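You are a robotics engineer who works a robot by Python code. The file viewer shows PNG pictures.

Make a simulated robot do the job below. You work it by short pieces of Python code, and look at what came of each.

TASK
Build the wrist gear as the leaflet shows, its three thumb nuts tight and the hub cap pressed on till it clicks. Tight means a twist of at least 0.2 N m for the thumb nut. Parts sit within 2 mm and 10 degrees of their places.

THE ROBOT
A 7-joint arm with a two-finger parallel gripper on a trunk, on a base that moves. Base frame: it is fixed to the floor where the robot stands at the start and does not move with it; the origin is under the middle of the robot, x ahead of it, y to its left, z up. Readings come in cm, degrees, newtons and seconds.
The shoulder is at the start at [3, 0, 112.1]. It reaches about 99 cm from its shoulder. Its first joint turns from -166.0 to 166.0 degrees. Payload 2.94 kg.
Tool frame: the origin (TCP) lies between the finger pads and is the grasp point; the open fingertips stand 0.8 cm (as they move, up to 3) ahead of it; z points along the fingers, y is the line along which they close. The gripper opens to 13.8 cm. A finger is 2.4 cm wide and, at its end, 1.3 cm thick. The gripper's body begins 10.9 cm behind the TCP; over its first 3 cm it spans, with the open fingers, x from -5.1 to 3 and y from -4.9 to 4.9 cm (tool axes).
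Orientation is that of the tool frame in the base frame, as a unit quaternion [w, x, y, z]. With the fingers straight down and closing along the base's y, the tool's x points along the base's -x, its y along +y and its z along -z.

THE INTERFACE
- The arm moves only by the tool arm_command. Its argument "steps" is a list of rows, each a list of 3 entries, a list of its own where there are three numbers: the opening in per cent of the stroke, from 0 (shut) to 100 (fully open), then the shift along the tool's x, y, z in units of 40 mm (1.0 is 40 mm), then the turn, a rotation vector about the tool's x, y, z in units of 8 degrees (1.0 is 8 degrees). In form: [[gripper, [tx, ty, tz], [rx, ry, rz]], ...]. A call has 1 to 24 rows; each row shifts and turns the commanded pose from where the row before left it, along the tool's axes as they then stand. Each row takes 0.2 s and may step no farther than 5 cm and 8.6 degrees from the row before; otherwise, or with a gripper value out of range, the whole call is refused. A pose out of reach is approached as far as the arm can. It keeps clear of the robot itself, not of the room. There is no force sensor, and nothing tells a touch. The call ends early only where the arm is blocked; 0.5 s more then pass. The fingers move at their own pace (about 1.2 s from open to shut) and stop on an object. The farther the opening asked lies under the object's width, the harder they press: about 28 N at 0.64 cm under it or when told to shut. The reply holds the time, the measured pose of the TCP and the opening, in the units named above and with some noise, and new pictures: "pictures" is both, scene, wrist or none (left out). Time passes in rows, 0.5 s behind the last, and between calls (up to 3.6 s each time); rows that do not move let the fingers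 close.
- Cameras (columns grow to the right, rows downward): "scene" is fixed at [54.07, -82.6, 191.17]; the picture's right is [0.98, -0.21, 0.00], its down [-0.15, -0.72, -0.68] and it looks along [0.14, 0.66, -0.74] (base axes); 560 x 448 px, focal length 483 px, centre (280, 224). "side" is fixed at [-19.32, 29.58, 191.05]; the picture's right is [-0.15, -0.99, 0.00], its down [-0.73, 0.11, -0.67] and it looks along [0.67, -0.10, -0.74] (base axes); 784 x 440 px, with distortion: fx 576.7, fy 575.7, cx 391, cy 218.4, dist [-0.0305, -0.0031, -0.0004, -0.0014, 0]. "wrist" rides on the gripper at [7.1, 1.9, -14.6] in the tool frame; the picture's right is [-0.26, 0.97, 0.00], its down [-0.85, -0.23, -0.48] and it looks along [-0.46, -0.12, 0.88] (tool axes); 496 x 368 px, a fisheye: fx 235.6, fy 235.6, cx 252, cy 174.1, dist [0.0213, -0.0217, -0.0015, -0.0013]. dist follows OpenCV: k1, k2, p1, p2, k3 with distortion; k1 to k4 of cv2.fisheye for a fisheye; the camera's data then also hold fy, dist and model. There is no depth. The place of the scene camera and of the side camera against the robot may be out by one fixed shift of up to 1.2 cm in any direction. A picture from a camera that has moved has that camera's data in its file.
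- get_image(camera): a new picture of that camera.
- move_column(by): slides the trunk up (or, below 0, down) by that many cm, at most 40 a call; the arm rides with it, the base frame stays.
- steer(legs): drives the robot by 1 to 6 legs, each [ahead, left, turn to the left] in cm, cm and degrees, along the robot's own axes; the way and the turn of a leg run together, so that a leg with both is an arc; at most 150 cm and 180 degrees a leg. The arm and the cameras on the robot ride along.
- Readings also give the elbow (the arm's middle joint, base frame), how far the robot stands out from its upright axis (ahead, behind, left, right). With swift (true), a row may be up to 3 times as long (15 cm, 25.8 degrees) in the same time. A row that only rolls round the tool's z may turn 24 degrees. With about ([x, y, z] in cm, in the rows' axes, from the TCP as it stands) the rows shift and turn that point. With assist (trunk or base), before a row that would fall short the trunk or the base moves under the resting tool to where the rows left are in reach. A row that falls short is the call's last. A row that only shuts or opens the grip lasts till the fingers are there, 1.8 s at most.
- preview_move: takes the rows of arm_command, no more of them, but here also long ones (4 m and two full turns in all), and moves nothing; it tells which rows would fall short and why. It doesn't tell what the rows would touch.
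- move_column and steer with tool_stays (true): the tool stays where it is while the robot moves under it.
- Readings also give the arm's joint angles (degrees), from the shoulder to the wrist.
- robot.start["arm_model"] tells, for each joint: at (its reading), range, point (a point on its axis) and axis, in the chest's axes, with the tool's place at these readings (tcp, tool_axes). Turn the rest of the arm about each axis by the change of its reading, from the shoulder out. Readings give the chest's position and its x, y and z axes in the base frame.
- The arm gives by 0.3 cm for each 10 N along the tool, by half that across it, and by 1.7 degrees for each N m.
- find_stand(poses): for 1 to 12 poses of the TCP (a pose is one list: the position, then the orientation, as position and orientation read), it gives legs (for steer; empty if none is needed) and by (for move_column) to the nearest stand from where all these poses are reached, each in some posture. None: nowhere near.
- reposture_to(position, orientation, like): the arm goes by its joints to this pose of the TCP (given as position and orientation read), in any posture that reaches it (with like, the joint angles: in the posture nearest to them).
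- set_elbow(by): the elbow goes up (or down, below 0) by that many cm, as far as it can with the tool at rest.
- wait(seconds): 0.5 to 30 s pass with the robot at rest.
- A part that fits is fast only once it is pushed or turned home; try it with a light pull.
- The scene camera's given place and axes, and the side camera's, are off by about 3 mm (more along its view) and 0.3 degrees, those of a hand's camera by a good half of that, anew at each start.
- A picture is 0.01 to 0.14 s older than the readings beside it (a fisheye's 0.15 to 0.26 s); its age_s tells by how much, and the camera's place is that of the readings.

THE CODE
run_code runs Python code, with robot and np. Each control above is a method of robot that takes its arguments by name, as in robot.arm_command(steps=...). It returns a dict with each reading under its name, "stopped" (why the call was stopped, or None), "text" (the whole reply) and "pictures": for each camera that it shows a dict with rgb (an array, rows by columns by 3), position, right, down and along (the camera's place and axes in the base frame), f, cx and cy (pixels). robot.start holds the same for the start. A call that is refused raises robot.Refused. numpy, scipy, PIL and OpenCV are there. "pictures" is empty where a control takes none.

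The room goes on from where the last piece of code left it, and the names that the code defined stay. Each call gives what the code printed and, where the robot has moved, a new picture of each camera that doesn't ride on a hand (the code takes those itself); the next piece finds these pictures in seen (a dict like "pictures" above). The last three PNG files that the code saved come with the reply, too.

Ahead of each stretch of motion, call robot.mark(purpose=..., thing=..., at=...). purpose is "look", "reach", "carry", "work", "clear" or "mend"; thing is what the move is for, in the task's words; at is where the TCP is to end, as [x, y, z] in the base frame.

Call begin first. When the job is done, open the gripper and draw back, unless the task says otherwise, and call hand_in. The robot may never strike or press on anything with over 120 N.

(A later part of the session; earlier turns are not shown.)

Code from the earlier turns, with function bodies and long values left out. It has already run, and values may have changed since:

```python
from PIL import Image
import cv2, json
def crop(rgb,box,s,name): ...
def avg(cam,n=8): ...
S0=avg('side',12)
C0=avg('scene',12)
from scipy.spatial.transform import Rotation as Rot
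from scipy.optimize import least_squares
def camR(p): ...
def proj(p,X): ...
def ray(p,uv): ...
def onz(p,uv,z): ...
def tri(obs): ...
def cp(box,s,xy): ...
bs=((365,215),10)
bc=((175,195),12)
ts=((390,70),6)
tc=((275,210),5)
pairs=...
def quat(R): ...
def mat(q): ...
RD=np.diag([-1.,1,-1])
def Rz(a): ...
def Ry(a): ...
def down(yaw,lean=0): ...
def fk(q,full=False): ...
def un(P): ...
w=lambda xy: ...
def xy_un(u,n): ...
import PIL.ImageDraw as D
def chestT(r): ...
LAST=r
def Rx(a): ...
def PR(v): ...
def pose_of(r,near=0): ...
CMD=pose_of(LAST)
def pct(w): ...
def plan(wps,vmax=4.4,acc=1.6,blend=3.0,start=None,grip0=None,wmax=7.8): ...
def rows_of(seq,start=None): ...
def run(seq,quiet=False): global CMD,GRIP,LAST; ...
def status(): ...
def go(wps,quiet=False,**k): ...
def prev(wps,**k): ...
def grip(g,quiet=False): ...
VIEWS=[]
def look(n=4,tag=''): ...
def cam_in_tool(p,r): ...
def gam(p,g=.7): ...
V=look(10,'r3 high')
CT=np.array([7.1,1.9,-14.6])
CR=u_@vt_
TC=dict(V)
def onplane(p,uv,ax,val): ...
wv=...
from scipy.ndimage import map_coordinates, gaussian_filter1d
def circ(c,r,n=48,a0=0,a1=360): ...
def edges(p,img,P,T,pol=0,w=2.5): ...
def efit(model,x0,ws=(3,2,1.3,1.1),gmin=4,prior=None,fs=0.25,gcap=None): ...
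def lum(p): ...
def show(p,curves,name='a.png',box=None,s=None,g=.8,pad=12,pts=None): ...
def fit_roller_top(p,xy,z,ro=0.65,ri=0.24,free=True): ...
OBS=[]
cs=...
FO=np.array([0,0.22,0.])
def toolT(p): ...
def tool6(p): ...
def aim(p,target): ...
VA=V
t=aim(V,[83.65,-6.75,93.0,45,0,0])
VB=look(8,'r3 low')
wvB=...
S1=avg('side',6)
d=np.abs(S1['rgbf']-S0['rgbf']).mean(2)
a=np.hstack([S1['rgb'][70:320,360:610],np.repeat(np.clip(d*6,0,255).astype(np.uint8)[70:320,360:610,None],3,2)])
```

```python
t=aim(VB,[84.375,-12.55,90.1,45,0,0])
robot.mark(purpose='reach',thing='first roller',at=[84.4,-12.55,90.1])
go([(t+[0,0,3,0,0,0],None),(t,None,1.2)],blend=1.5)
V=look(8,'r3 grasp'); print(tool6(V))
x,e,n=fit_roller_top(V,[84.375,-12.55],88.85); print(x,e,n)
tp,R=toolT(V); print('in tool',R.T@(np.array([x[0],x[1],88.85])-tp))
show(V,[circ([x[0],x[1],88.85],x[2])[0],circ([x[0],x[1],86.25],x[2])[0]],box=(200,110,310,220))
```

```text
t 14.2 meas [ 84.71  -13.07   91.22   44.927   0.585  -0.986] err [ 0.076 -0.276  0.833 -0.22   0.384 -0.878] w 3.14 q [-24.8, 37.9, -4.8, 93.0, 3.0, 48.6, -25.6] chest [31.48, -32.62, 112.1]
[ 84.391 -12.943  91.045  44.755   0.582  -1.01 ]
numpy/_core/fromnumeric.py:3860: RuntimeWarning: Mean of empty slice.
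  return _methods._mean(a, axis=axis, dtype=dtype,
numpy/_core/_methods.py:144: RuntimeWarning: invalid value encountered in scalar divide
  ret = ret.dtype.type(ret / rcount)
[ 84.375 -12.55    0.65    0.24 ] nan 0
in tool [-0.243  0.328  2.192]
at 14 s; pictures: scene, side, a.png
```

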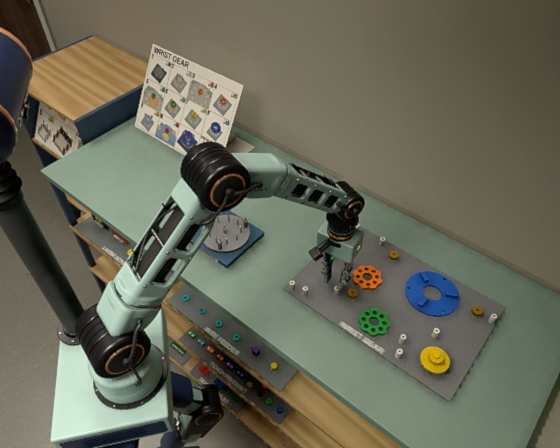

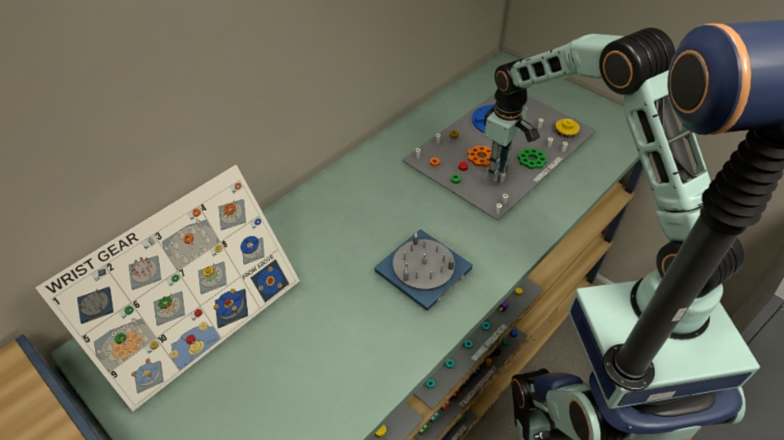

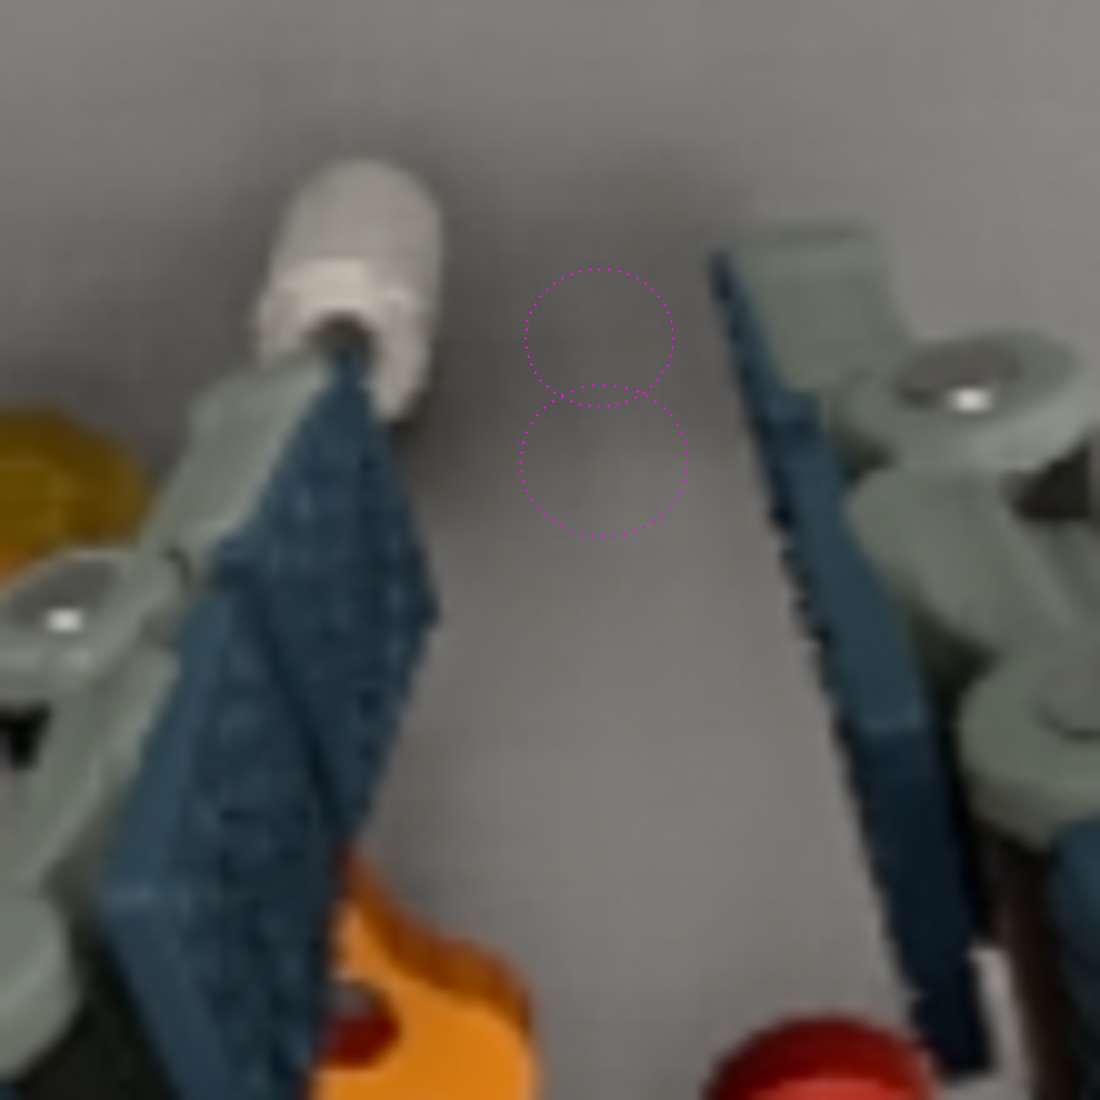

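```python
robot.mark(purpose='mend',thing='first roller',at=[84.4,-12.55,92.8])
go([(CMD+[0,0,2.7,0,0,0],None,1.0)])
V=look(4,'r3 mend'); print(tool6(V))
robot.wait(seconds=1.0)
V2=look(8,'r3 mend2'); print(tool6(V2), np.abs(V2['rgbf']-V['rgbf']).max())
a=np.hstack([V['rgb'][60:240,140:320],V2['rgb'][60:240,140:320]]); Image.fromarray(a).resize((1440,720),Image.BICUBIC).save('a.png')
```

```text
t 15.2 meas [ 84.43  -12.88   93.06   44.922   0.256   0.018] err [-0.204 -0.086 -0.027 -0.225  0.055  0.127] w 3.02 q [-24.2, 36.1, -4.3, 92.4, 3.3, 51.3, -26.0] chest [31.65, -32.48, 112.07]
[ 84.369 -12.637  92.919  45.02    0.446  -0.12 ]
[ 84.361 -12.641  92.885  45.006   0.413  -0.105] 147.625
at 16 s; pictures: scene, side, a.png
```

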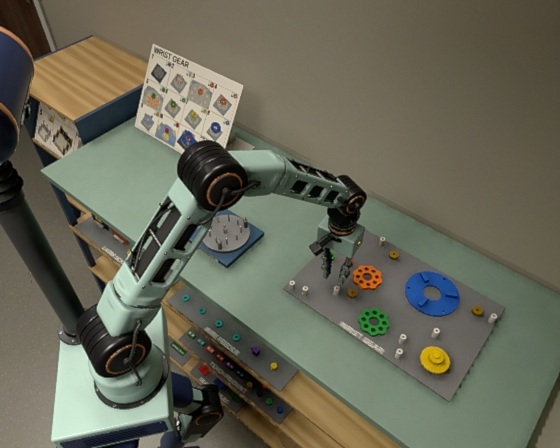

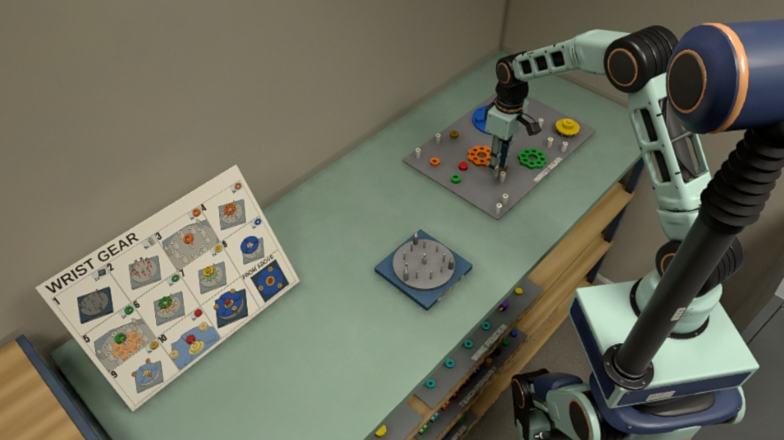

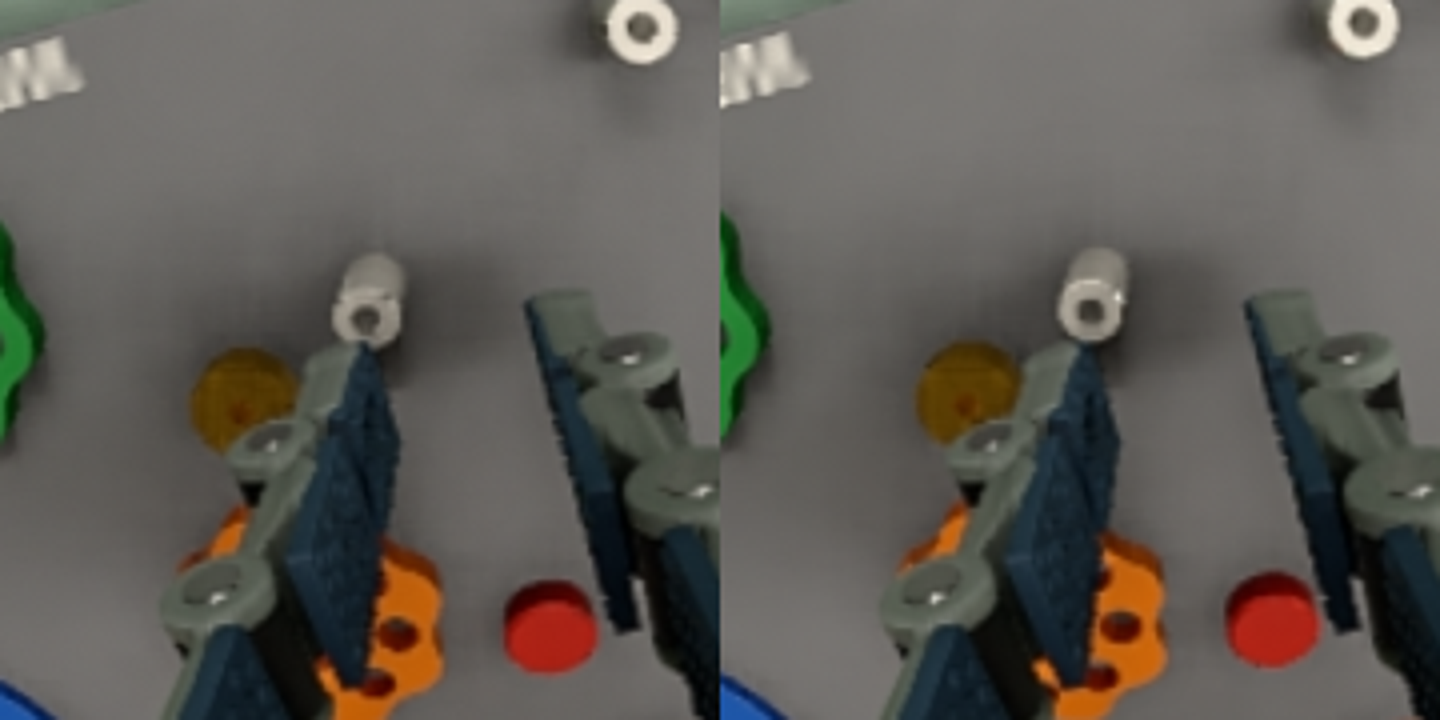

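```python
def look(n=5,tag='',wait=0.5):
    global LAST
    if wait: LAST=robot.wait(seconds=wait)
    p=avg('wrist',n); p['cmd']=CMD.copy(); p['r']={k:v for k,v in LAST.items() if k!='pictures'}; p['tag']=tag; VIEWS.append(p); return p
MAP={'r1':(96.825,5.249),'r2':(102.044,-1.29),'r4':(73.791,-10.488),'r5':(76.716,-12.953),'r6':(95.965,-31.378),'r7':(93.693,-34.758),'r8':(104.404,-31.545),'r9':(119.876,-30.737)}
for k,xy in MAP.items():
    x,e,n=fit_roller_top(V2,xy,88.8); print(k,x,x[:2]-xy,e,n)
X=onz(V2,cp((140,60),4,(1090-720,311)),88.8)[0]; x,e,n=fit_roller_top(V2,X,88.8); print(x,e,n)
R3=x[:2]
t=aim(V2,[*R3,89.85,45,0,0]); print(t)
robot.mark(purpose='reach',thing='first roller',at=[*map(float,R3),89.85])
go([(t+[0,0,2.6,0,0,0],None),(t,None,1.0)],blend=0.8)
V=look(8,'r3 grasp'); print(tool6(V))
x,e,n=fit_roller_top(V,R3,88.8); print(x,e,n)
tp,R=toolT(V); print('in tool',R.T@(np.array([x[0],x[1],88.8])-tp))
show(V,[circ([x[0],x[1],88.8],x[2])[0],circ([x[0],x[1],86.2],x[2])[0]],box=(200,110,310,220))
```

```text
r1 [96.825  5.249  0.65   0.24 ] [0. 0.] nan 0
r2 [101.99   -1.496   0.306  -0.307] [-0.054 -0.206] 0.17468959792508149 48
r4 [ 73.862 -10.522   0.684   0.289] [ 0.071 -0.034] 0.08290062393136541 52
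r5 [ 76.784 -12.968   0.682   0.297] [ 0.068 -0.015] 0.09552334868841038 52
r6 [ 96.199 -31.417   0.695   0.284] [ 0.234 -0.039] 0.06320076496873668 52
r7 [ 93.904 -34.787   0.688   0.264] [ 0.211 -0.029] 0.0900177505316895 52
r8 [104.722 -31.578   0.7     0.283] [ 0.318 -0.033] 0.1190752254123997 52
r9 [120.473 -30.768   0.733   0.319] [ 0.597 -0.031] 0.10628408065558842 49
[ 84.704 -14.628   0.69    0.278] 0.1494185087780384 52
[ 84.977 -14.78   90.053  45.141  -0.213  -0.003]
t 17.7 meas [ 84.91  -14.64   89.91   45.028  -0.361   0.026] err [-0.067  0.14  -0.143 -0.113 -0.149  0.029] w 3.02 q [-22.1, 38.9, -4.1, 93.1, 3.3, 48.5, -28.1] chest [31.63, -32.47, 112.08]
[ 84.683 -14.506  89.938  44.959  -0.31    0.124]
[ 84.578 -14.553   0.688   0.283] 0.10092991149110037 52
in tool [0.101 0.037 1.139]
at 18 s; pictures: scene, side, a.png
```

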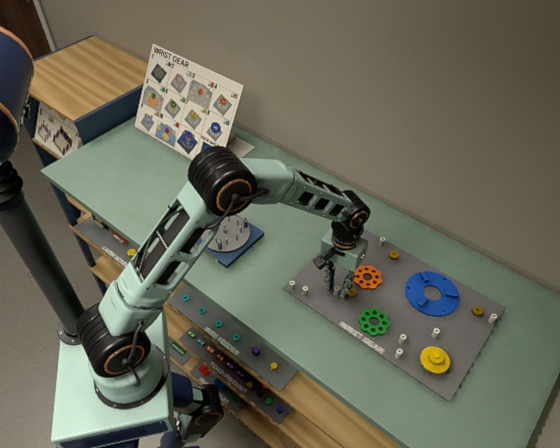

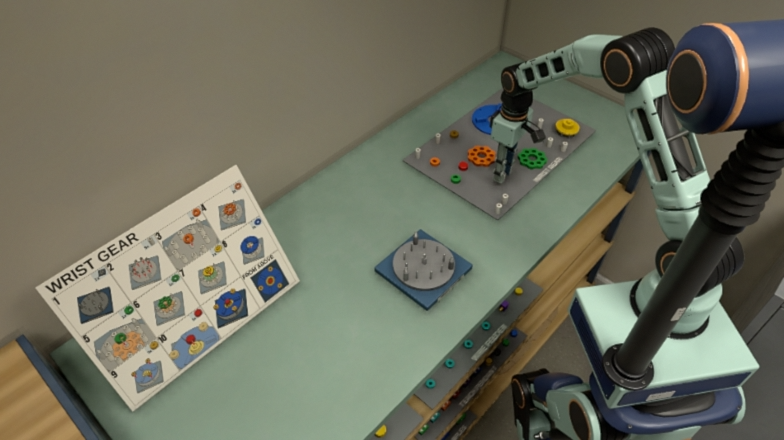

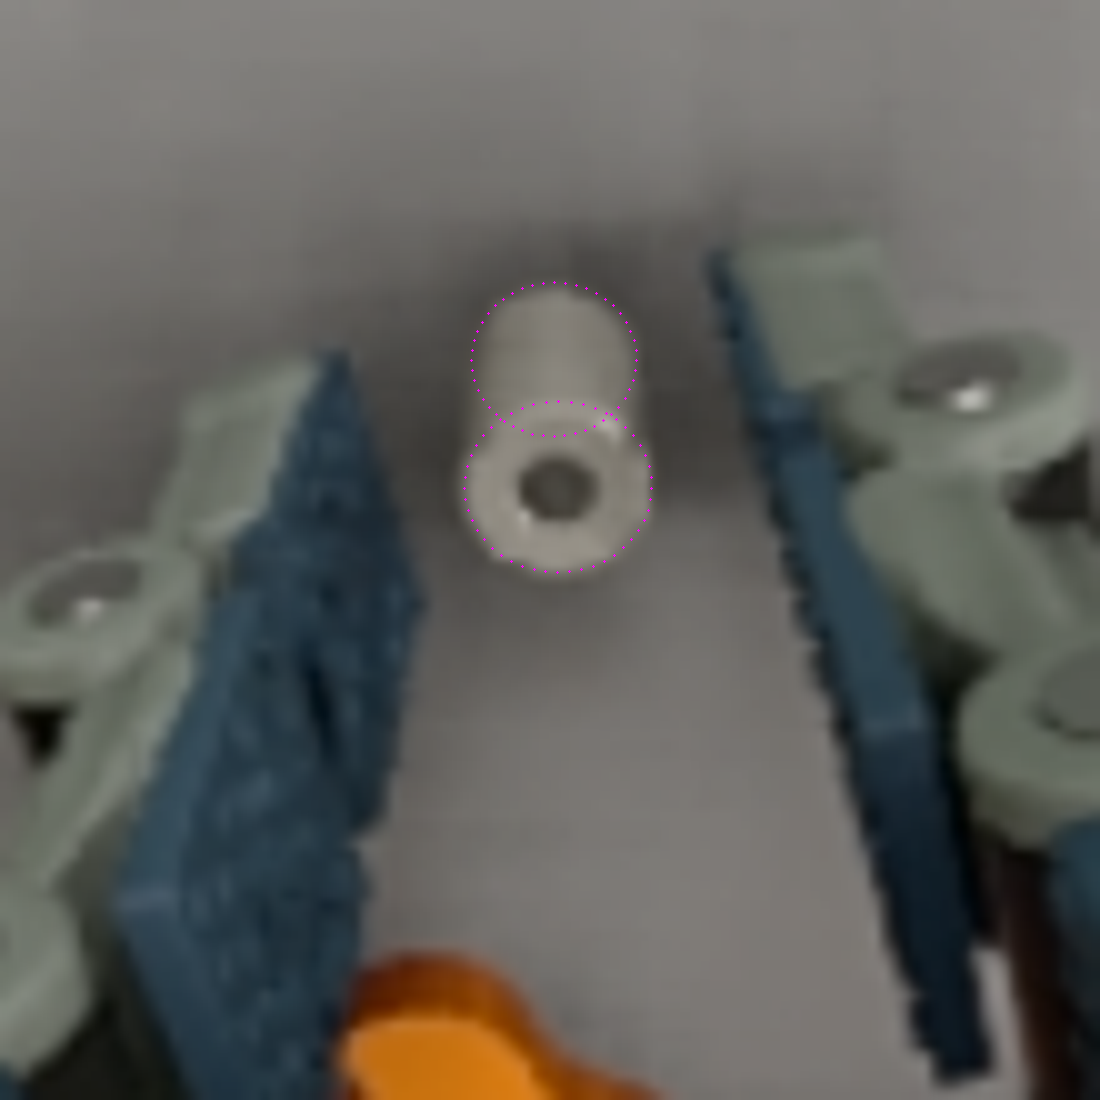

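```python
VG0=V
grip(pct(0.9))
V=look(8,'r3 held'); VH0=V; print(tool6(V),LAST['gripper_width'])
x,e,n=fit_roller_top(V,R3+[-.12,.07],88.8); print(x,e,n)
tp,R=toolT(V); print('in tool',R.T@(np.array([x[0],x[1],88.8])-tp))
show(V,[circ([x[0],x[1],88.8],x[2])[0],circ([x[0],x[1],86.2],x[2])[0]],box=(215,120,295,200))
crop(V['rgb'],(0,0,496,368),3,'b.png')
```

```text
t 19.6 meas [ 84.89  -14.83   89.84   45.028  -0.361   0.026] err [-0.087 -0.05  -0.213 -0.113 -0.149  0.029] w 1.37 q [-22.1, 39.0, -4.1, 93.1, 3.3, 48.4, -28.1] chest [31.65, -32.48, 112.07]
[ 84.747 -14.569  89.761  44.951  -0.36    0.162] 1.37
[ 84.689 -14.675   0.673   0.28 ] 0.2969072807435936 51
in tool [ 0.111 -0.037  0.962]
at 20 s; pictures: scene, side, a.png, b.png
```

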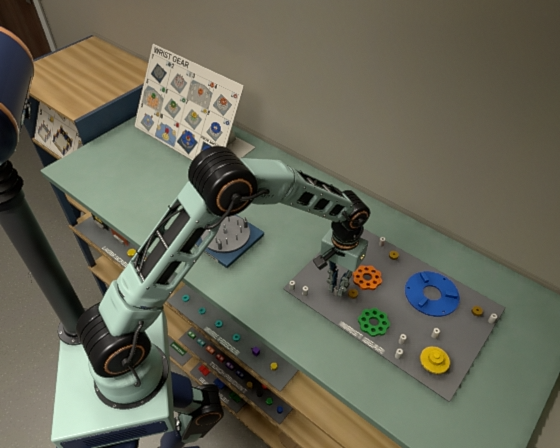

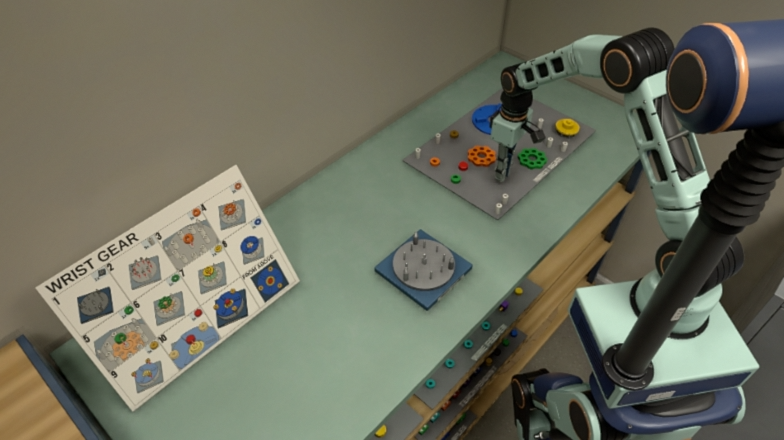

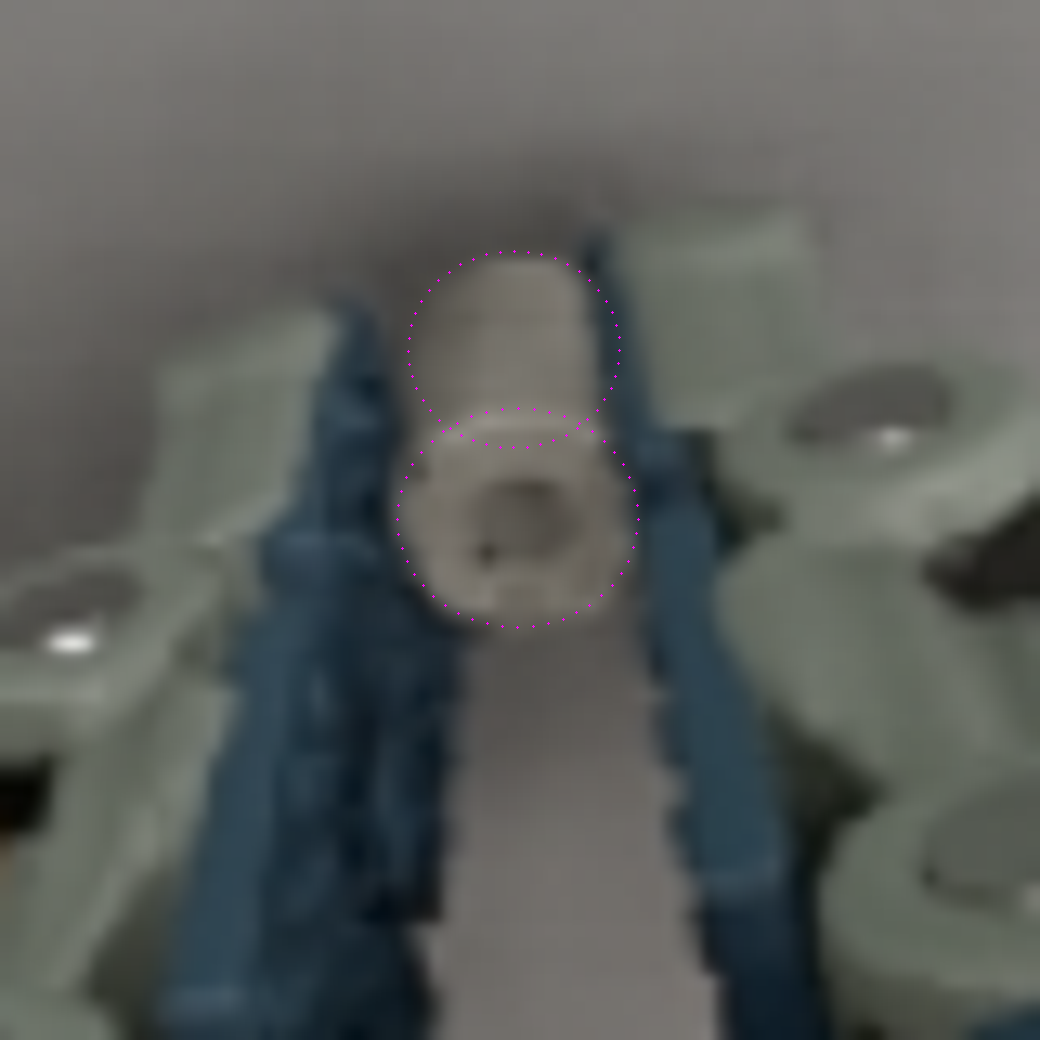

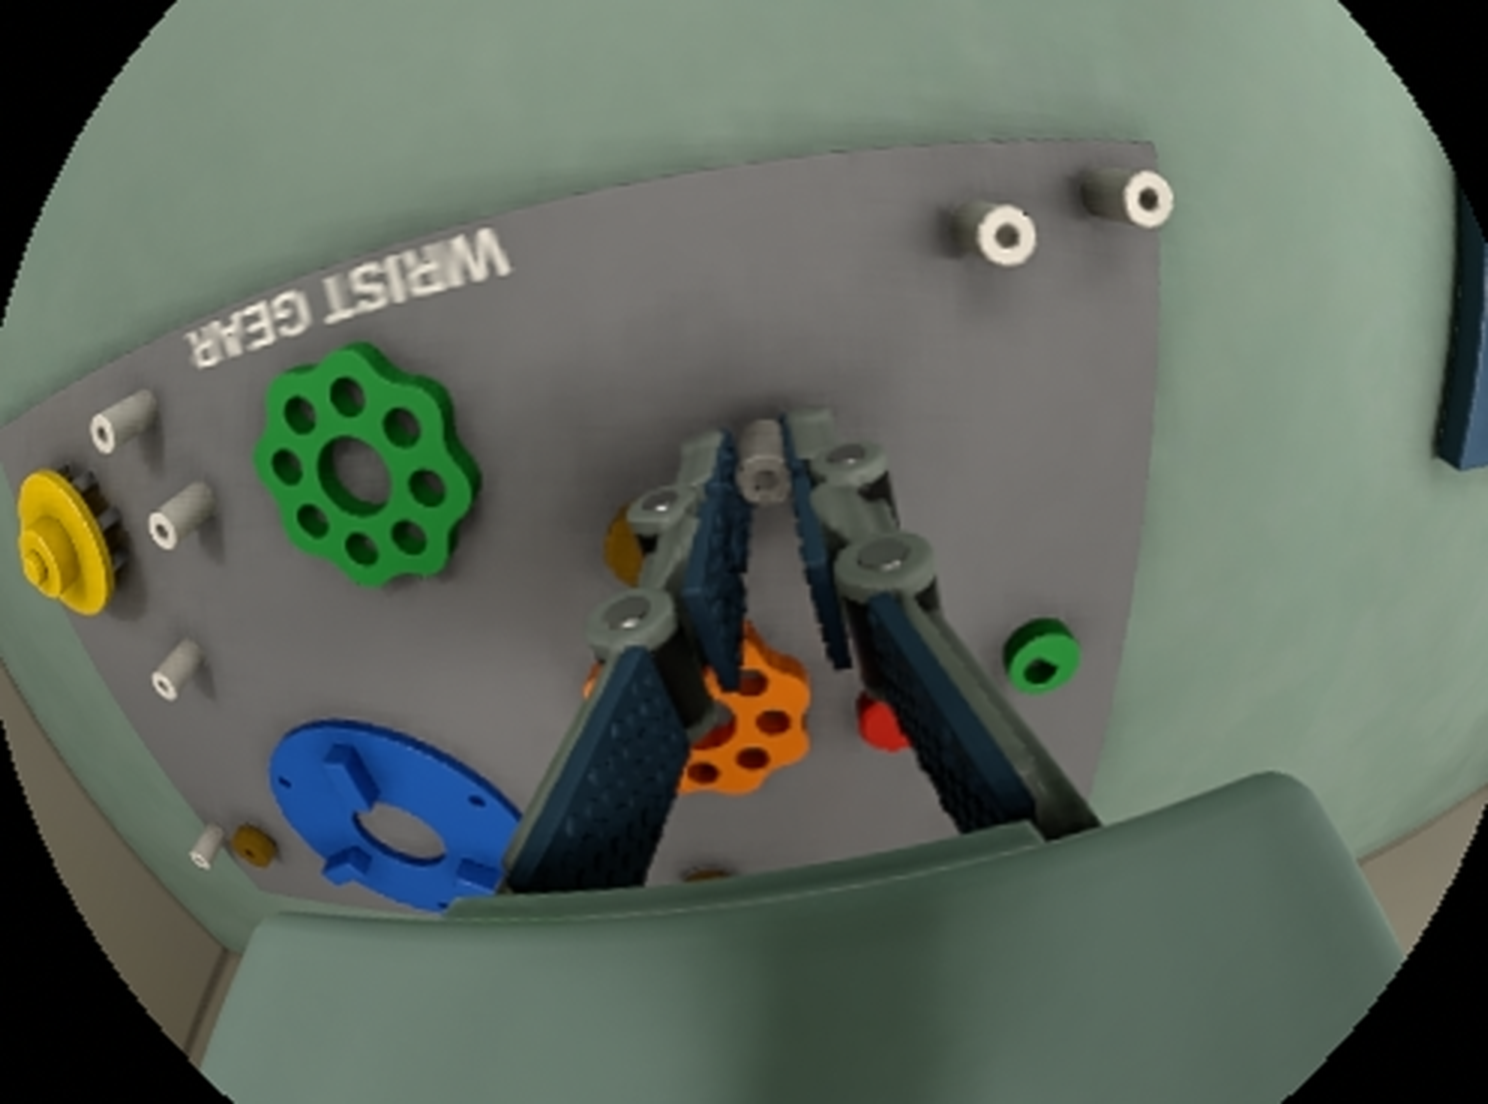

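```python
def adj(p,dp,dr,tool=False):
    q=dict(p); R=camR(p); 
    if tool: Rt=R.T@CR; dp=Rt@dp; dr=Rt@dr
    R2=R@Rot.from_rotvec(np.radians(dr)).as_matrix().T
    q.update(position=np.array(p['position'])+dp,right=R2[0],down=R2[1],along=R2[2]); return q
CAMS={'S':S0,'C':C0,'VA':VA,'V2':V2,'VG0':VG0,'VH0':VH0}
OB=[(c,k,uv,1.) for c,k,uv in OBS if c in('S','C')]
MAP['r3']=(83.67,-6.735); MAP['r3c']=(84.65,-14.6)
vis={'VA':['r1','r2','r3','r4','r5','r6','r7','r8','r9'],'V2':['r3c','r4','r5','r6','r7','r8','r9'],'VG0':['r3c','r4','r5','r6','r7','r8','r9'],'VH0':['r4','r5','r6','r7','r8','r9']}
for c,ks in vis.items():
    for k in ks:
        x,e,n=fit_roller_top(CAMS[c],MAP[k],88.8); OB.append((c,k,proj(CAMS[c],[x[0],x[1],88.8])[0],2.5))
        if abs(x[2]-.69)>.06 or n<45: print('bad',c,k,x,n)
ang=[0,-40,-80,-120,-160,160,120,80,40]
bv=((400,5),12)
for c,bx,tips,bases in [('VA',bv,[(497,655),(546,397),(690,303),(845,400),(942,615),(945,878),(857,1045),(702,1078),(561,932)],[(362,633),(413,390),(555,296),(712,378),(818,590),(820,828),(727,1000),(570,1035),(425,893)]),
  ('S',bs,[(724,303),(794,395),(769,500),(663,564),(523,562),(415,485),(394,376),(466,287),(594,255)],[(718,365),(787,465),(763,570),(656,638),(516,632),None,(393,447),(464,358),(592,325)]),
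  ('C',bc,[(738,471),(618,520),(486,511),(414,425),(425,330),(514,258),(641,245),(750,291),(785,378)],[(743,535),(625,587),(500,572),(421,495),(432,398),(524,328),(650,315),(755,355),(795,448)])]:
    for a,t_,b_ in zip(ang,tips,bases):
        OB.append((c,('tip',a),cp(*bx,t_),.7))
        if b_: OB.append((c,('foot',a),cp(*bx,b_),.7))
for c,bx,sh,st in [('VA',bv,(800,707),[(668,1190),(646,190),(1088,777)]),('S',bs,(596,392),[(511,180),(873,430),(413,535)]),('C',bc,(593,360),[(833,275),(520,540),(400,225)])]:
    OB.append((c,('shaft',0),cp(*bx,sh),.7))
    for a,s_ in zip([60,-60,180],st): OB.append((c,('stud',a),cp(*bx,s_),.3))
rk=list(MAP); cn=list(CAMS)
def unpack(x):
    g=x[:10]; m=x[10:16]; sh=x[16:19]; rr=x[19:19+2*len(rk)].reshape(-1,2); cc=x[19+2*len(rk):].reshape(-1,6); return g,m,sh,rr,cc
def pt(k,g,rr):
    if isinstance(k,str): return [*rr[rk.index(k)],g[9]]
    a=np.radians(g[2]+k[1]); r,z={'tip':(g[3],g[5]),'foot':(g[3],g[4]),'stud':(g[6],g[7]),'shaft':(0,g[8])}[k[0]]
    return [g[0]+r*np.cos(a),g[1]+r*np.sin(a),z]
def res(x):
    g,m,sh,rr,cc=unpack(x); cams={}; r=[m[:3]/.17,m[3:]/.17,sh/.7]
    for c,d in zip(cn,cc):
        if c in 'SC': cams[c]=adj(CAMS[c],d[:3]+sh,d[3:]); r+=[d[:3]/.45,d[3:]/.3]
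        else: cams[c]=adj(adj(CAMS[c],m[:3],m[3:],True),d[:3],d[3:]); r+=[d[:3]/.1,d[3:]/.05]
    for c,k,uv,w in OB: r.append((proj(cams[c],pt(k,g,rr))[0]-uv)*w/0.25)
    res.cams=cams
    return np.concatenate(r)
x0=np.r_[59.1,10.6,-51.1,4.3,87.8,89.9,6.1,92.1,91.5,88.8,np.zeros(9),np.array([MAP[k] for k in rk]).ravel(),np.zeros(6*len(cn))]
s=least_squares(res,x0,loss='soft_l1'); g,m,sh,rr,cc=unpack(s.x); res(s.x)
sd=np.sqrt(np.diag(np.linalg.inv(s.jac.T@s.jac)))
print('g',g,'\nsd',sd[:10],'\nmount',m,'shift',sh,'rms',s.fun.std()); print(dict(zip(rk,rr))); print(dict(zip(cn,cc)))
```

```text
g [ 59.141  10.934 -51.609   4.477  88.416  90.8     6.033  92.182  91.56   88.739] 
sd [0.208 0.221 0.219 0.024 0.21  0.205 0.074 0.225 0.21  0.203] 
mount [ 0.031  0.015 -0.009 -0.037 -0.022 -0.12 ] shift [ 0.783  0.182 -0.161] rms 0.5551278495496832
{'r1': array([96.81 ,  5.432]), 'r2': array([102.081,  -1.115]), 'r4': array([ 73.743, -10.485]), 'r5': array([ 76.686, -12.936]), 'r6': array([ 96.083, -31.345]), 'r7': array([ 93.804, -34.721]), 'r8': array([104.56 , -31.482]), 'r9': array([120.16 , -30.625]), 'r3': array([83.635, -6.668]), 'r3c': array([ 84.61 , -14.594])}
{'S': array([ 0.103,  0.194, -0.362, -0.071,  0.105, -0.081]), 'C': array([ 0.119, -0.108,  0.248,  0.114, -0.127, -0.277]), 'VA': array([-0.046,  0.008,  0.002,  0.005, -0.092,  0.132]), 'V2': array([-0.018,  0.018, -0.042,  0.018,  0.131, -0.061]), 'VG0': array([ 0.063, -0.065, -0.013, -0.007,  0.029, -0.   ]), 'VH0': array([-0.004,  0.026,  0.063, -0.012, -0.032,  0.001])}
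at 20 s; pictures: none, as the robot has not moved
```

```python
G=g.copy(); MAP=dict(zip(rk,rr.copy())); ZR=g[9]; FIX={'S':res.cams['S'],'C':res.cams['C']}
def pinxy(a,G=None):
    G=globals()['G'] if G is None else G; t=np.radians(G[2]+a); return np.array([G[0]+G[3]*np.cos(t),G[1]+G[3]*np.sin(t)])
for c in ('VG0','VH0'):
    p=res.cams[c]; x,e,n=fit_roller_top(p,MAP['r3c'],ZR); tp,R=toolT(p); print(c,x,R.T@(np.array([x[0],x[1],ZR])-tp), R.T@[0,0,-1])
OFF=np.array([0.25,-0.2,0.25,0,0.1,0])
t=np.r_[pinxy(40),95.8,63.4,0,0]+OFF
wps=[(CMD+[0,0,5,0,0,0],None,2.5),(np.r_[t[:2]+(CMD[:2]-t[:2])*.35,98,t[3]-5,0,0],),(t+[0,0,2.2,0,0,0],),(t,None,1.5)]
prev(wps)
robot.mark(purpose='carry',thing='first roller',at=[*map(float,pinxy(40)),95.8])
go(wps)
V=look(10,'pin40 high'); VP0=V; print(tool6(V)); crop(V['rgb'],(120,30,400,280),5,'a.png')
```

```text
VG0 [ 84.611 -14.594   0.691   0.284] [0.077 0.032 1.194] [-0.005 -0.003  1.   ]
VH0 [ 84.703 -14.609   0.679   0.281] [ 0.05  -0.053  1.099] [-0.006 -0.003  1.   ]
13 rows; every row is in reach
t 23.1 meas [63.64   9.99  95.96  63.598  0.023  0.255] err [-0.136  0.157 -0.09   0.198 -0.077  0.255] w 1.37 q [-52.0, 30.7, 4.4, 96.0, -2.6, 53.3, -5.8] chest [31.65, -32.48, 112.08]
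[63.163 10.106 95.92  63.365  0.075  0.307]
at 24 s; pictures: scene, side, a.png
```

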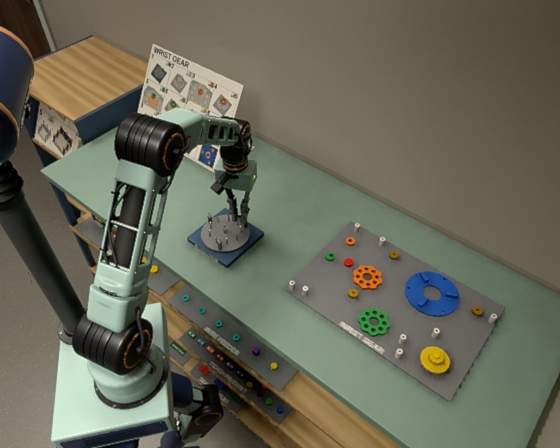

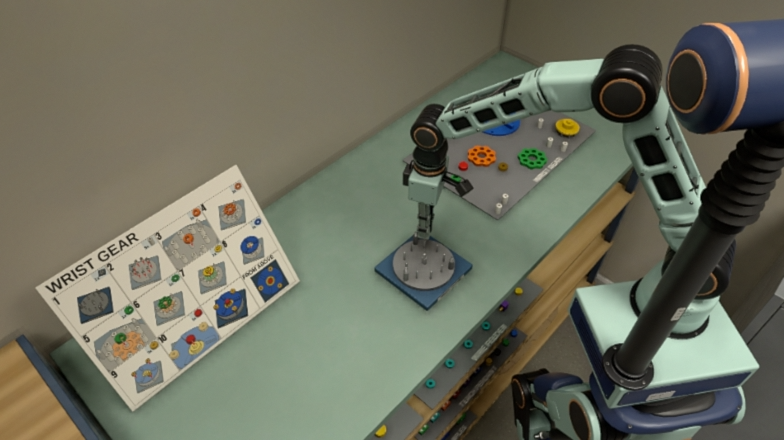

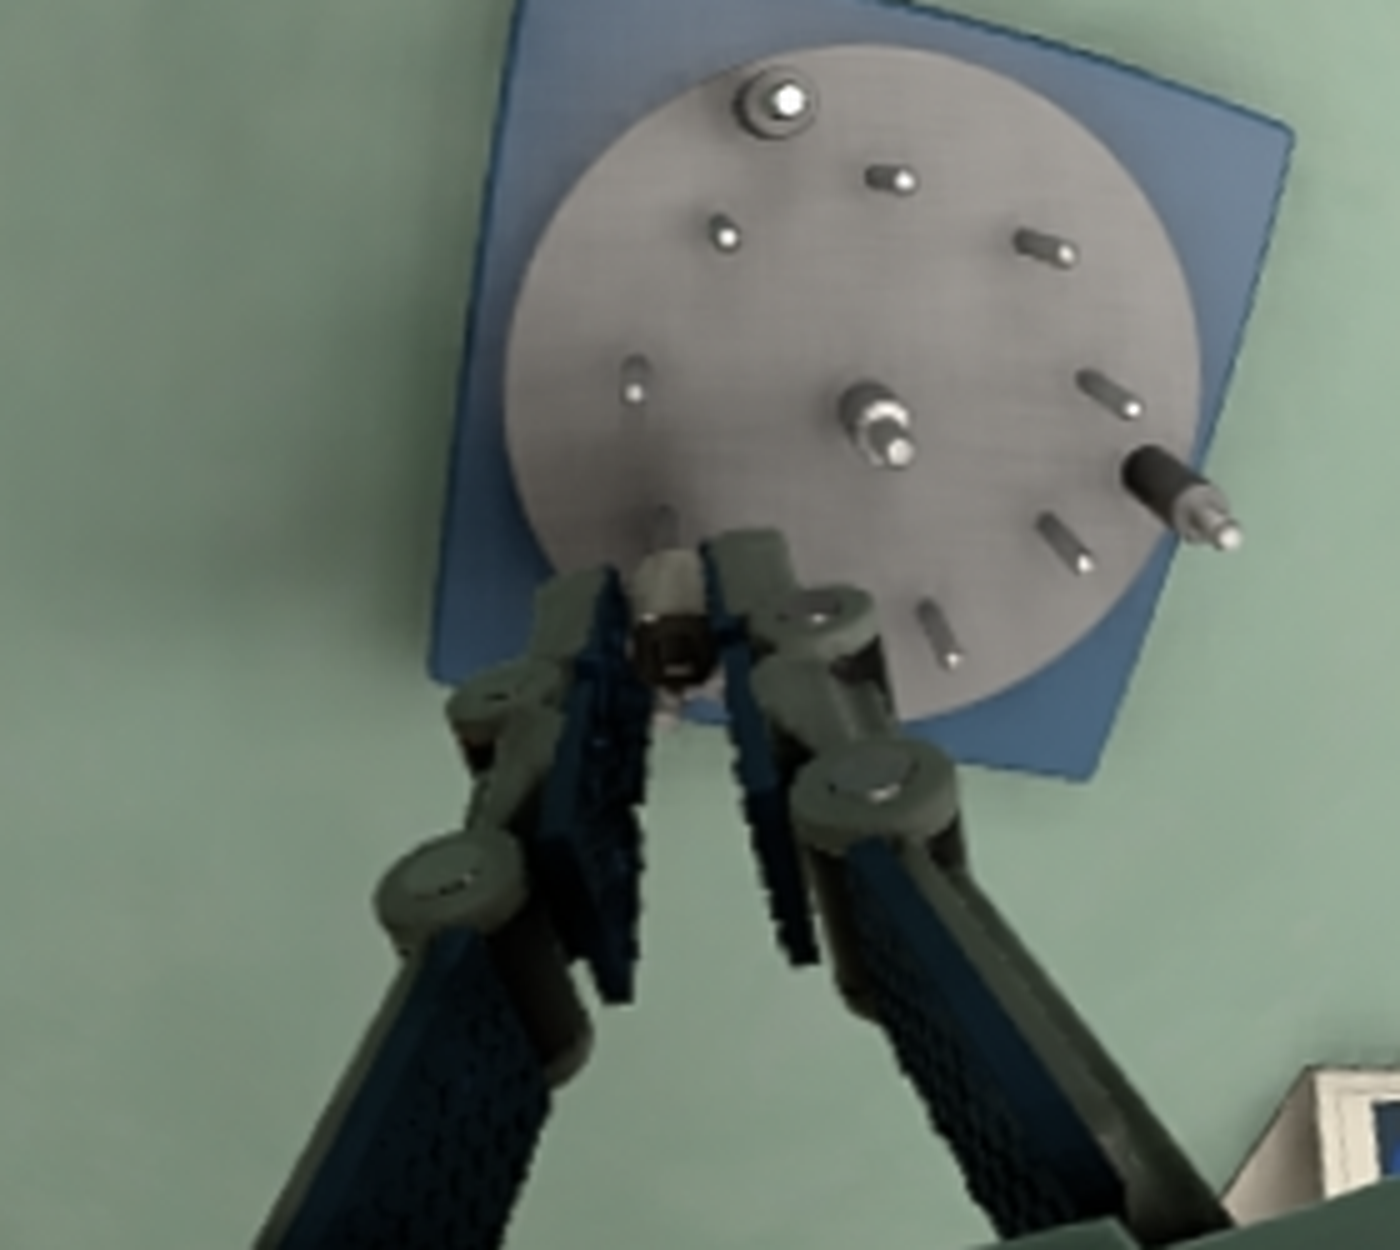

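```python
import itertools
def fmask(p,held=None):
    w=p['r']['gripper_width']/2; dz=-2.0*(w/6.9)**2
    m=np.zeros((368,496),np.uint8)
    def hull(P):
        u=proj(TC,np.array(P)+FO); cv2.fillConvexPoly(m,cv2.convexHull(np.int32(np.round(u))),1)
    for sg in (1,-1):
        lv=[(2.45+dz,w,w+1.3,1.25),(-0.3+dz,w,w+1.4,1.25),(-1.5+dz,w,w+2.1,1.6),(-4.5+dz,w,w+2.8,1.7),(-6+dz,w+.2,w+2.8,1.7),(-10.5,1.5,max(3.6,w*.8),1.7)]
        for a,b in zip(lv[:-1],lv[1:]): hull([(sx*l[3],sg*y,l[0]) for l in (a,b) for y in l[1:3] for sx in (1,-1)])
    cv2.fillPoly(m,[np.int32([(60,368),(84,300),(148,296),(340,270),(430,253),(496,320),(496,368)])],1)
    if held is not None: hull(held)
    m|=(p['rgbf'].max(2)<9)&(np.hypot(*(np.mgrid[:368,:496]-np.array([174,252])[:,None,None]))>240)
    return cv2.dilate(m,np.ones((5,5),np.uint8))>0
def cyl_pts(c,r,z0,z1): return np.vstack([circ([c[0],c[1],z0],r,16)[0],circ([c[0],c[1],z1],r,16)[0]])
_edges=edges
def edges(p,img,P,T,pol=0,w=2.5):
    u,n,g=_edges(p,img,P,T,pol,w)
    if 'mask' in p:
        q=np.round(proj(p,P)).astype(int); g=np.where(p['mask'][np.clip(q[:,1],0,p['mask'].shape[0]-1),np.clip(q[:,0],0,p['mask'].shape[1]-1)],0,g)
    return u,n,g
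def sil(p,c,r,z0,z1,n=6):
    d=np.array(c[:2])-p['position'][:2]; L=np.linalg.norm(d); d/=L; s=np.array([-d[1],d[0]]); zz=np.linspace(z0,z1,n)
    P=np.array([[*(np.array(c[:2])+sg*r*s),z] for sg in (1,-1) for z in zz]); T=np.array([[0,0,-sg] for sg in (1,-1) for z in zz],float)
    return P,T
def square(c,h,ph,z,n=25):
    P=[];T=[]
    for k in range(4):
        a=np.radians(ph+90*k); e=np.array([np.cos(a),np.sin(a)]); t=np.array([-e[1],e[0]])
        for s in np.linspace(-.92,.92,n): P.append([*(np.array(c[:2])+h*e+h*s*t),z]); T.append([*t,0])
    return np.array(P),np.array(T)
def feat(p):
    f=p['rgbf']; p['L']=f.mean(2); p['RB']=f[...,0]-f[...,2]; p['GB']=f[...,1]-f[...,2]; p['R']=f[...,0]; return p
for p in (VP0,VA): feat(p); p['mask']=fmask(p,cyl_pts([0,0],.75,1,3.7))
feat(FIX['S']); feat(FIX['C'])
p=VP0
x,e,n=efit(lambda x:[(p,p['R'],*circ([x[0],x[1],88.4],x[2],120),1)],[G[0]-.2,G[1]+.1,6.7],ws=(5,3,1.5,1.1)); print(x,e,n)
x2,e,n=efit(lambda x:[(p,p['GB'],*square(x,x[2],x[3],87.3),-1)],[x[0],x[1],7.8,-51.4],ws=(5,3,1.5,1.1)); print(x2,e,n)
g2=G.copy(); g2[:2]=x[:2]
im=show(p,[circ([x[0],x[1],88.4],x[2],120)[0],square(x2,x2[2],x2[3],87.3)[0]]+[sil(p,pinxy(a,g2),.2,88.4,90.8)[0] for a in range(0,360,40)],box=(190,10,390,200),s=7)
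Image.fromarray(np.uint8(p['rgb']*(1-.5*p['mask'][...,None]))).resize((992,736)).save('b.png')
```

```text
[58.916 10.965  6.948] 0.08554145787436604 83
[ 58.891  10.925   7.909 -51.676] 0.05913081788012723 73
at 24 s; pictures: a.png, b.png
```

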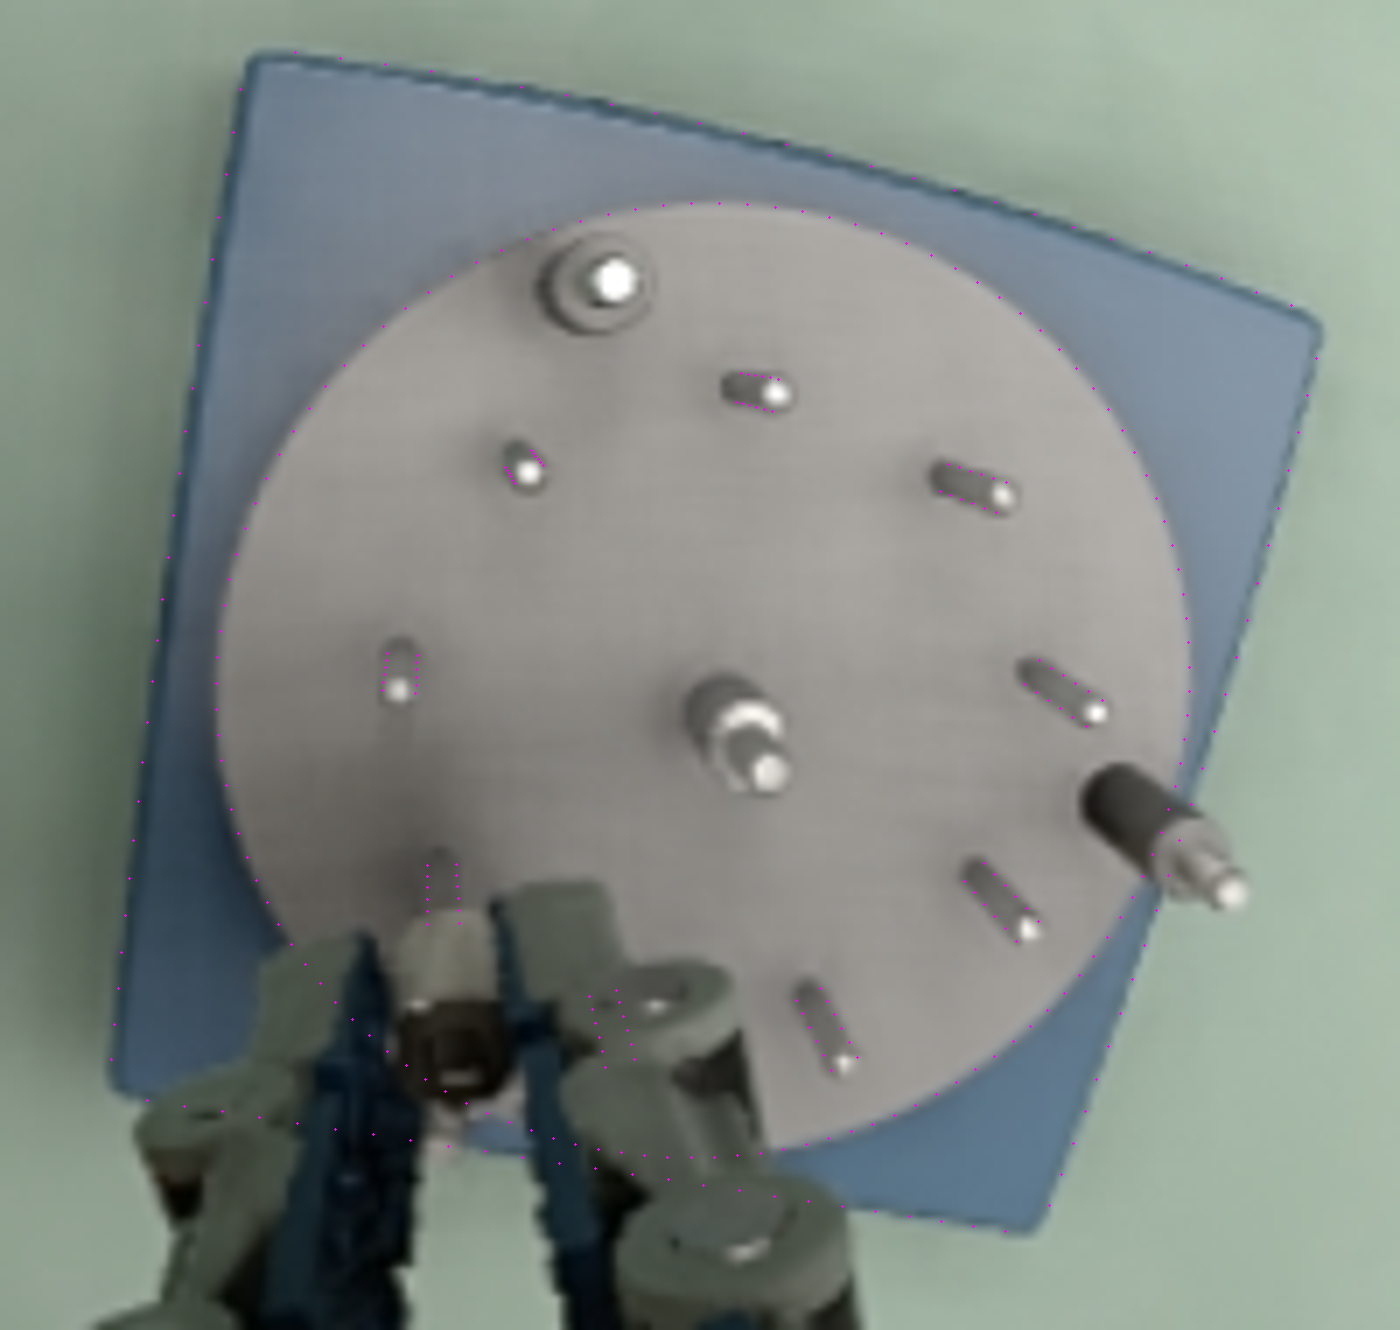

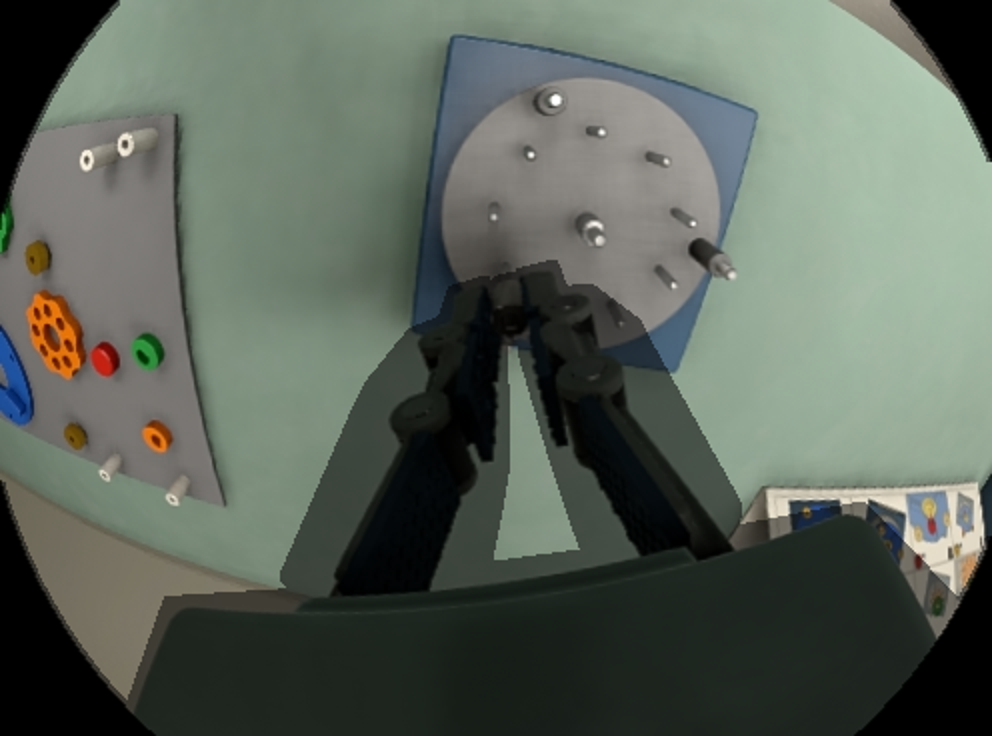

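```python
VAa=feat(dict(res.cams['VA'])); VAa['mask']=VA['mask']
# locate VP0 against the roller map
def loc_rollers(p,keys,z=None,rot=0.05,verbose=True):
    z=ZR if z is None else z; obs=[]
    for k in keys:
        u=proj(p,[*MAP[k],z])[0]
        if not(4<u[0]<492 and 4<u[1]<364) or ('mask' in p and p['mask'][int(u[1]),int(u[0])]): continue
        L=lum(p); x,e,n=efit(lambda x:[(p,L,*circ([x[0],x[1],z],.69,36),1),(p,L,*circ([x[0],x[1],z],.28,16),-1)],MAP[k],ws=(3.5,2,1.2,1.0))
        if n>=46 and e<.3: obs.append((k,proj(p,[x[0],x[1],z])[0]))
    f=lambda d:np.r_[np.concatenate([(proj(adj(p,d[:3],d[3:]),[*MAP[k],z])[0]-u)/.12 for k,u in obs]+[np.zeros(0)]),d[:3]/.13,d[3:]/rot]
    s=least_squares(f,np.zeros(6),loss='soft_l1')
    if verbose: print('loc',[k for k,u in obs],s.x,'rms',s.fun[:-6].std()*.12 if obs else None)
    return adj(p,s.x[:3],s.x[3:])
pp=loc_rollers(VP0,['r1','r2','r4','r5'])
views=[pp,VAa,FIX['S'],FIX['C']]
def model(x):
    out=[]
    for i,p0 in enumerate(views):
        p=adj(p0,x[9+3*i:12+3*i],np.zeros(3))
        out.append((p,p['R'] if i==0 else p['L'],*circ([x[0],x[1],x[4]],x[3],90),1))
        if i==0: out.append((p,p['GB'],*square(x,x[5],x[2],x[6]),-1))
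        for a in range(0,360,40):
            t=np.radians(x[2]+a); c=x[:2]+x[7]*np.array([np.cos(t),np.sin(t)])
            if i<2: out.append((p,p['L'],*sil(p,c,x[8],88.7,90.2),-1))
    return out
x0=np.r_[G[0],G[1],-51.65,6.95,88.4,7.9,87.3,4.48,.2,np.zeros(12)]
x,e,n=efit(model,x0,ws=(3,1.5,1.1),prior=lambda x:np.r_[x[9:]/.06*.15,(x[6]-87.3)*2]); print(x[:9],x[9:],e,n); GX=x
pp2=adj(pp,x[9:12],np.zeros(3))
# tip highlights
for a,xy in [(0,(399,689)),(320,(527,470)),(280,(776,392)),(240,(1002,495)),(200,(1096,712)),(160,(1028,928)),(120,(844,1062))]:
    t=np.radians(x[2]+a); c=x[:2]+x[7]*np.array([np.cos(t),np.sin(t)]); d=ray(pp2,cp((190,10),7,xy))[0]; o=pp2['position']
    s_=((c-o[:2])@d[:2])/(d[:2]@d[:2]); print(a,o+d*s_,c)
a=np.hstack([gam(VH0,.6)[125:180,230:280],gam(VP0,.6)[125:180,230:280]]); Image.fromarray(a).resize((1400,770),Image.BICUBIC).save('a.png')
```

```text
loc ['r1', 'r2', 'r4', 'r5'] [ 0.315 -0.02   0.021 -0.025  0.029  0.038] rms 0.06490257748283179
[ 59.169  10.933 -51.617   6.978  88.315   7.989  87.103   4.498   0.248] [-0.04  -0.027 -0.001  0.051 -0.065  0.048 -0.013  0.029  0.015  0.007  0.061 -0.017] 0.08967854802406408 566
0 [61.969  7.401 90.61 ] [61.962  7.408]
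320 [59.042  6.438 90.208] [59.042  6.437]
280 [56.158  7.551 90.7  ] [56.182  7.571]
240 [54.7   10.264 90.706] [54.72  10.278]
200 [55.323 13.285 90.754] [55.339 13.291]
160 [57.724 15.199 90.672] [57.751 15.201]
120 [60.824 15.115 90.682] [60.826 15.115]
at 24 s; pictures: a.png
```

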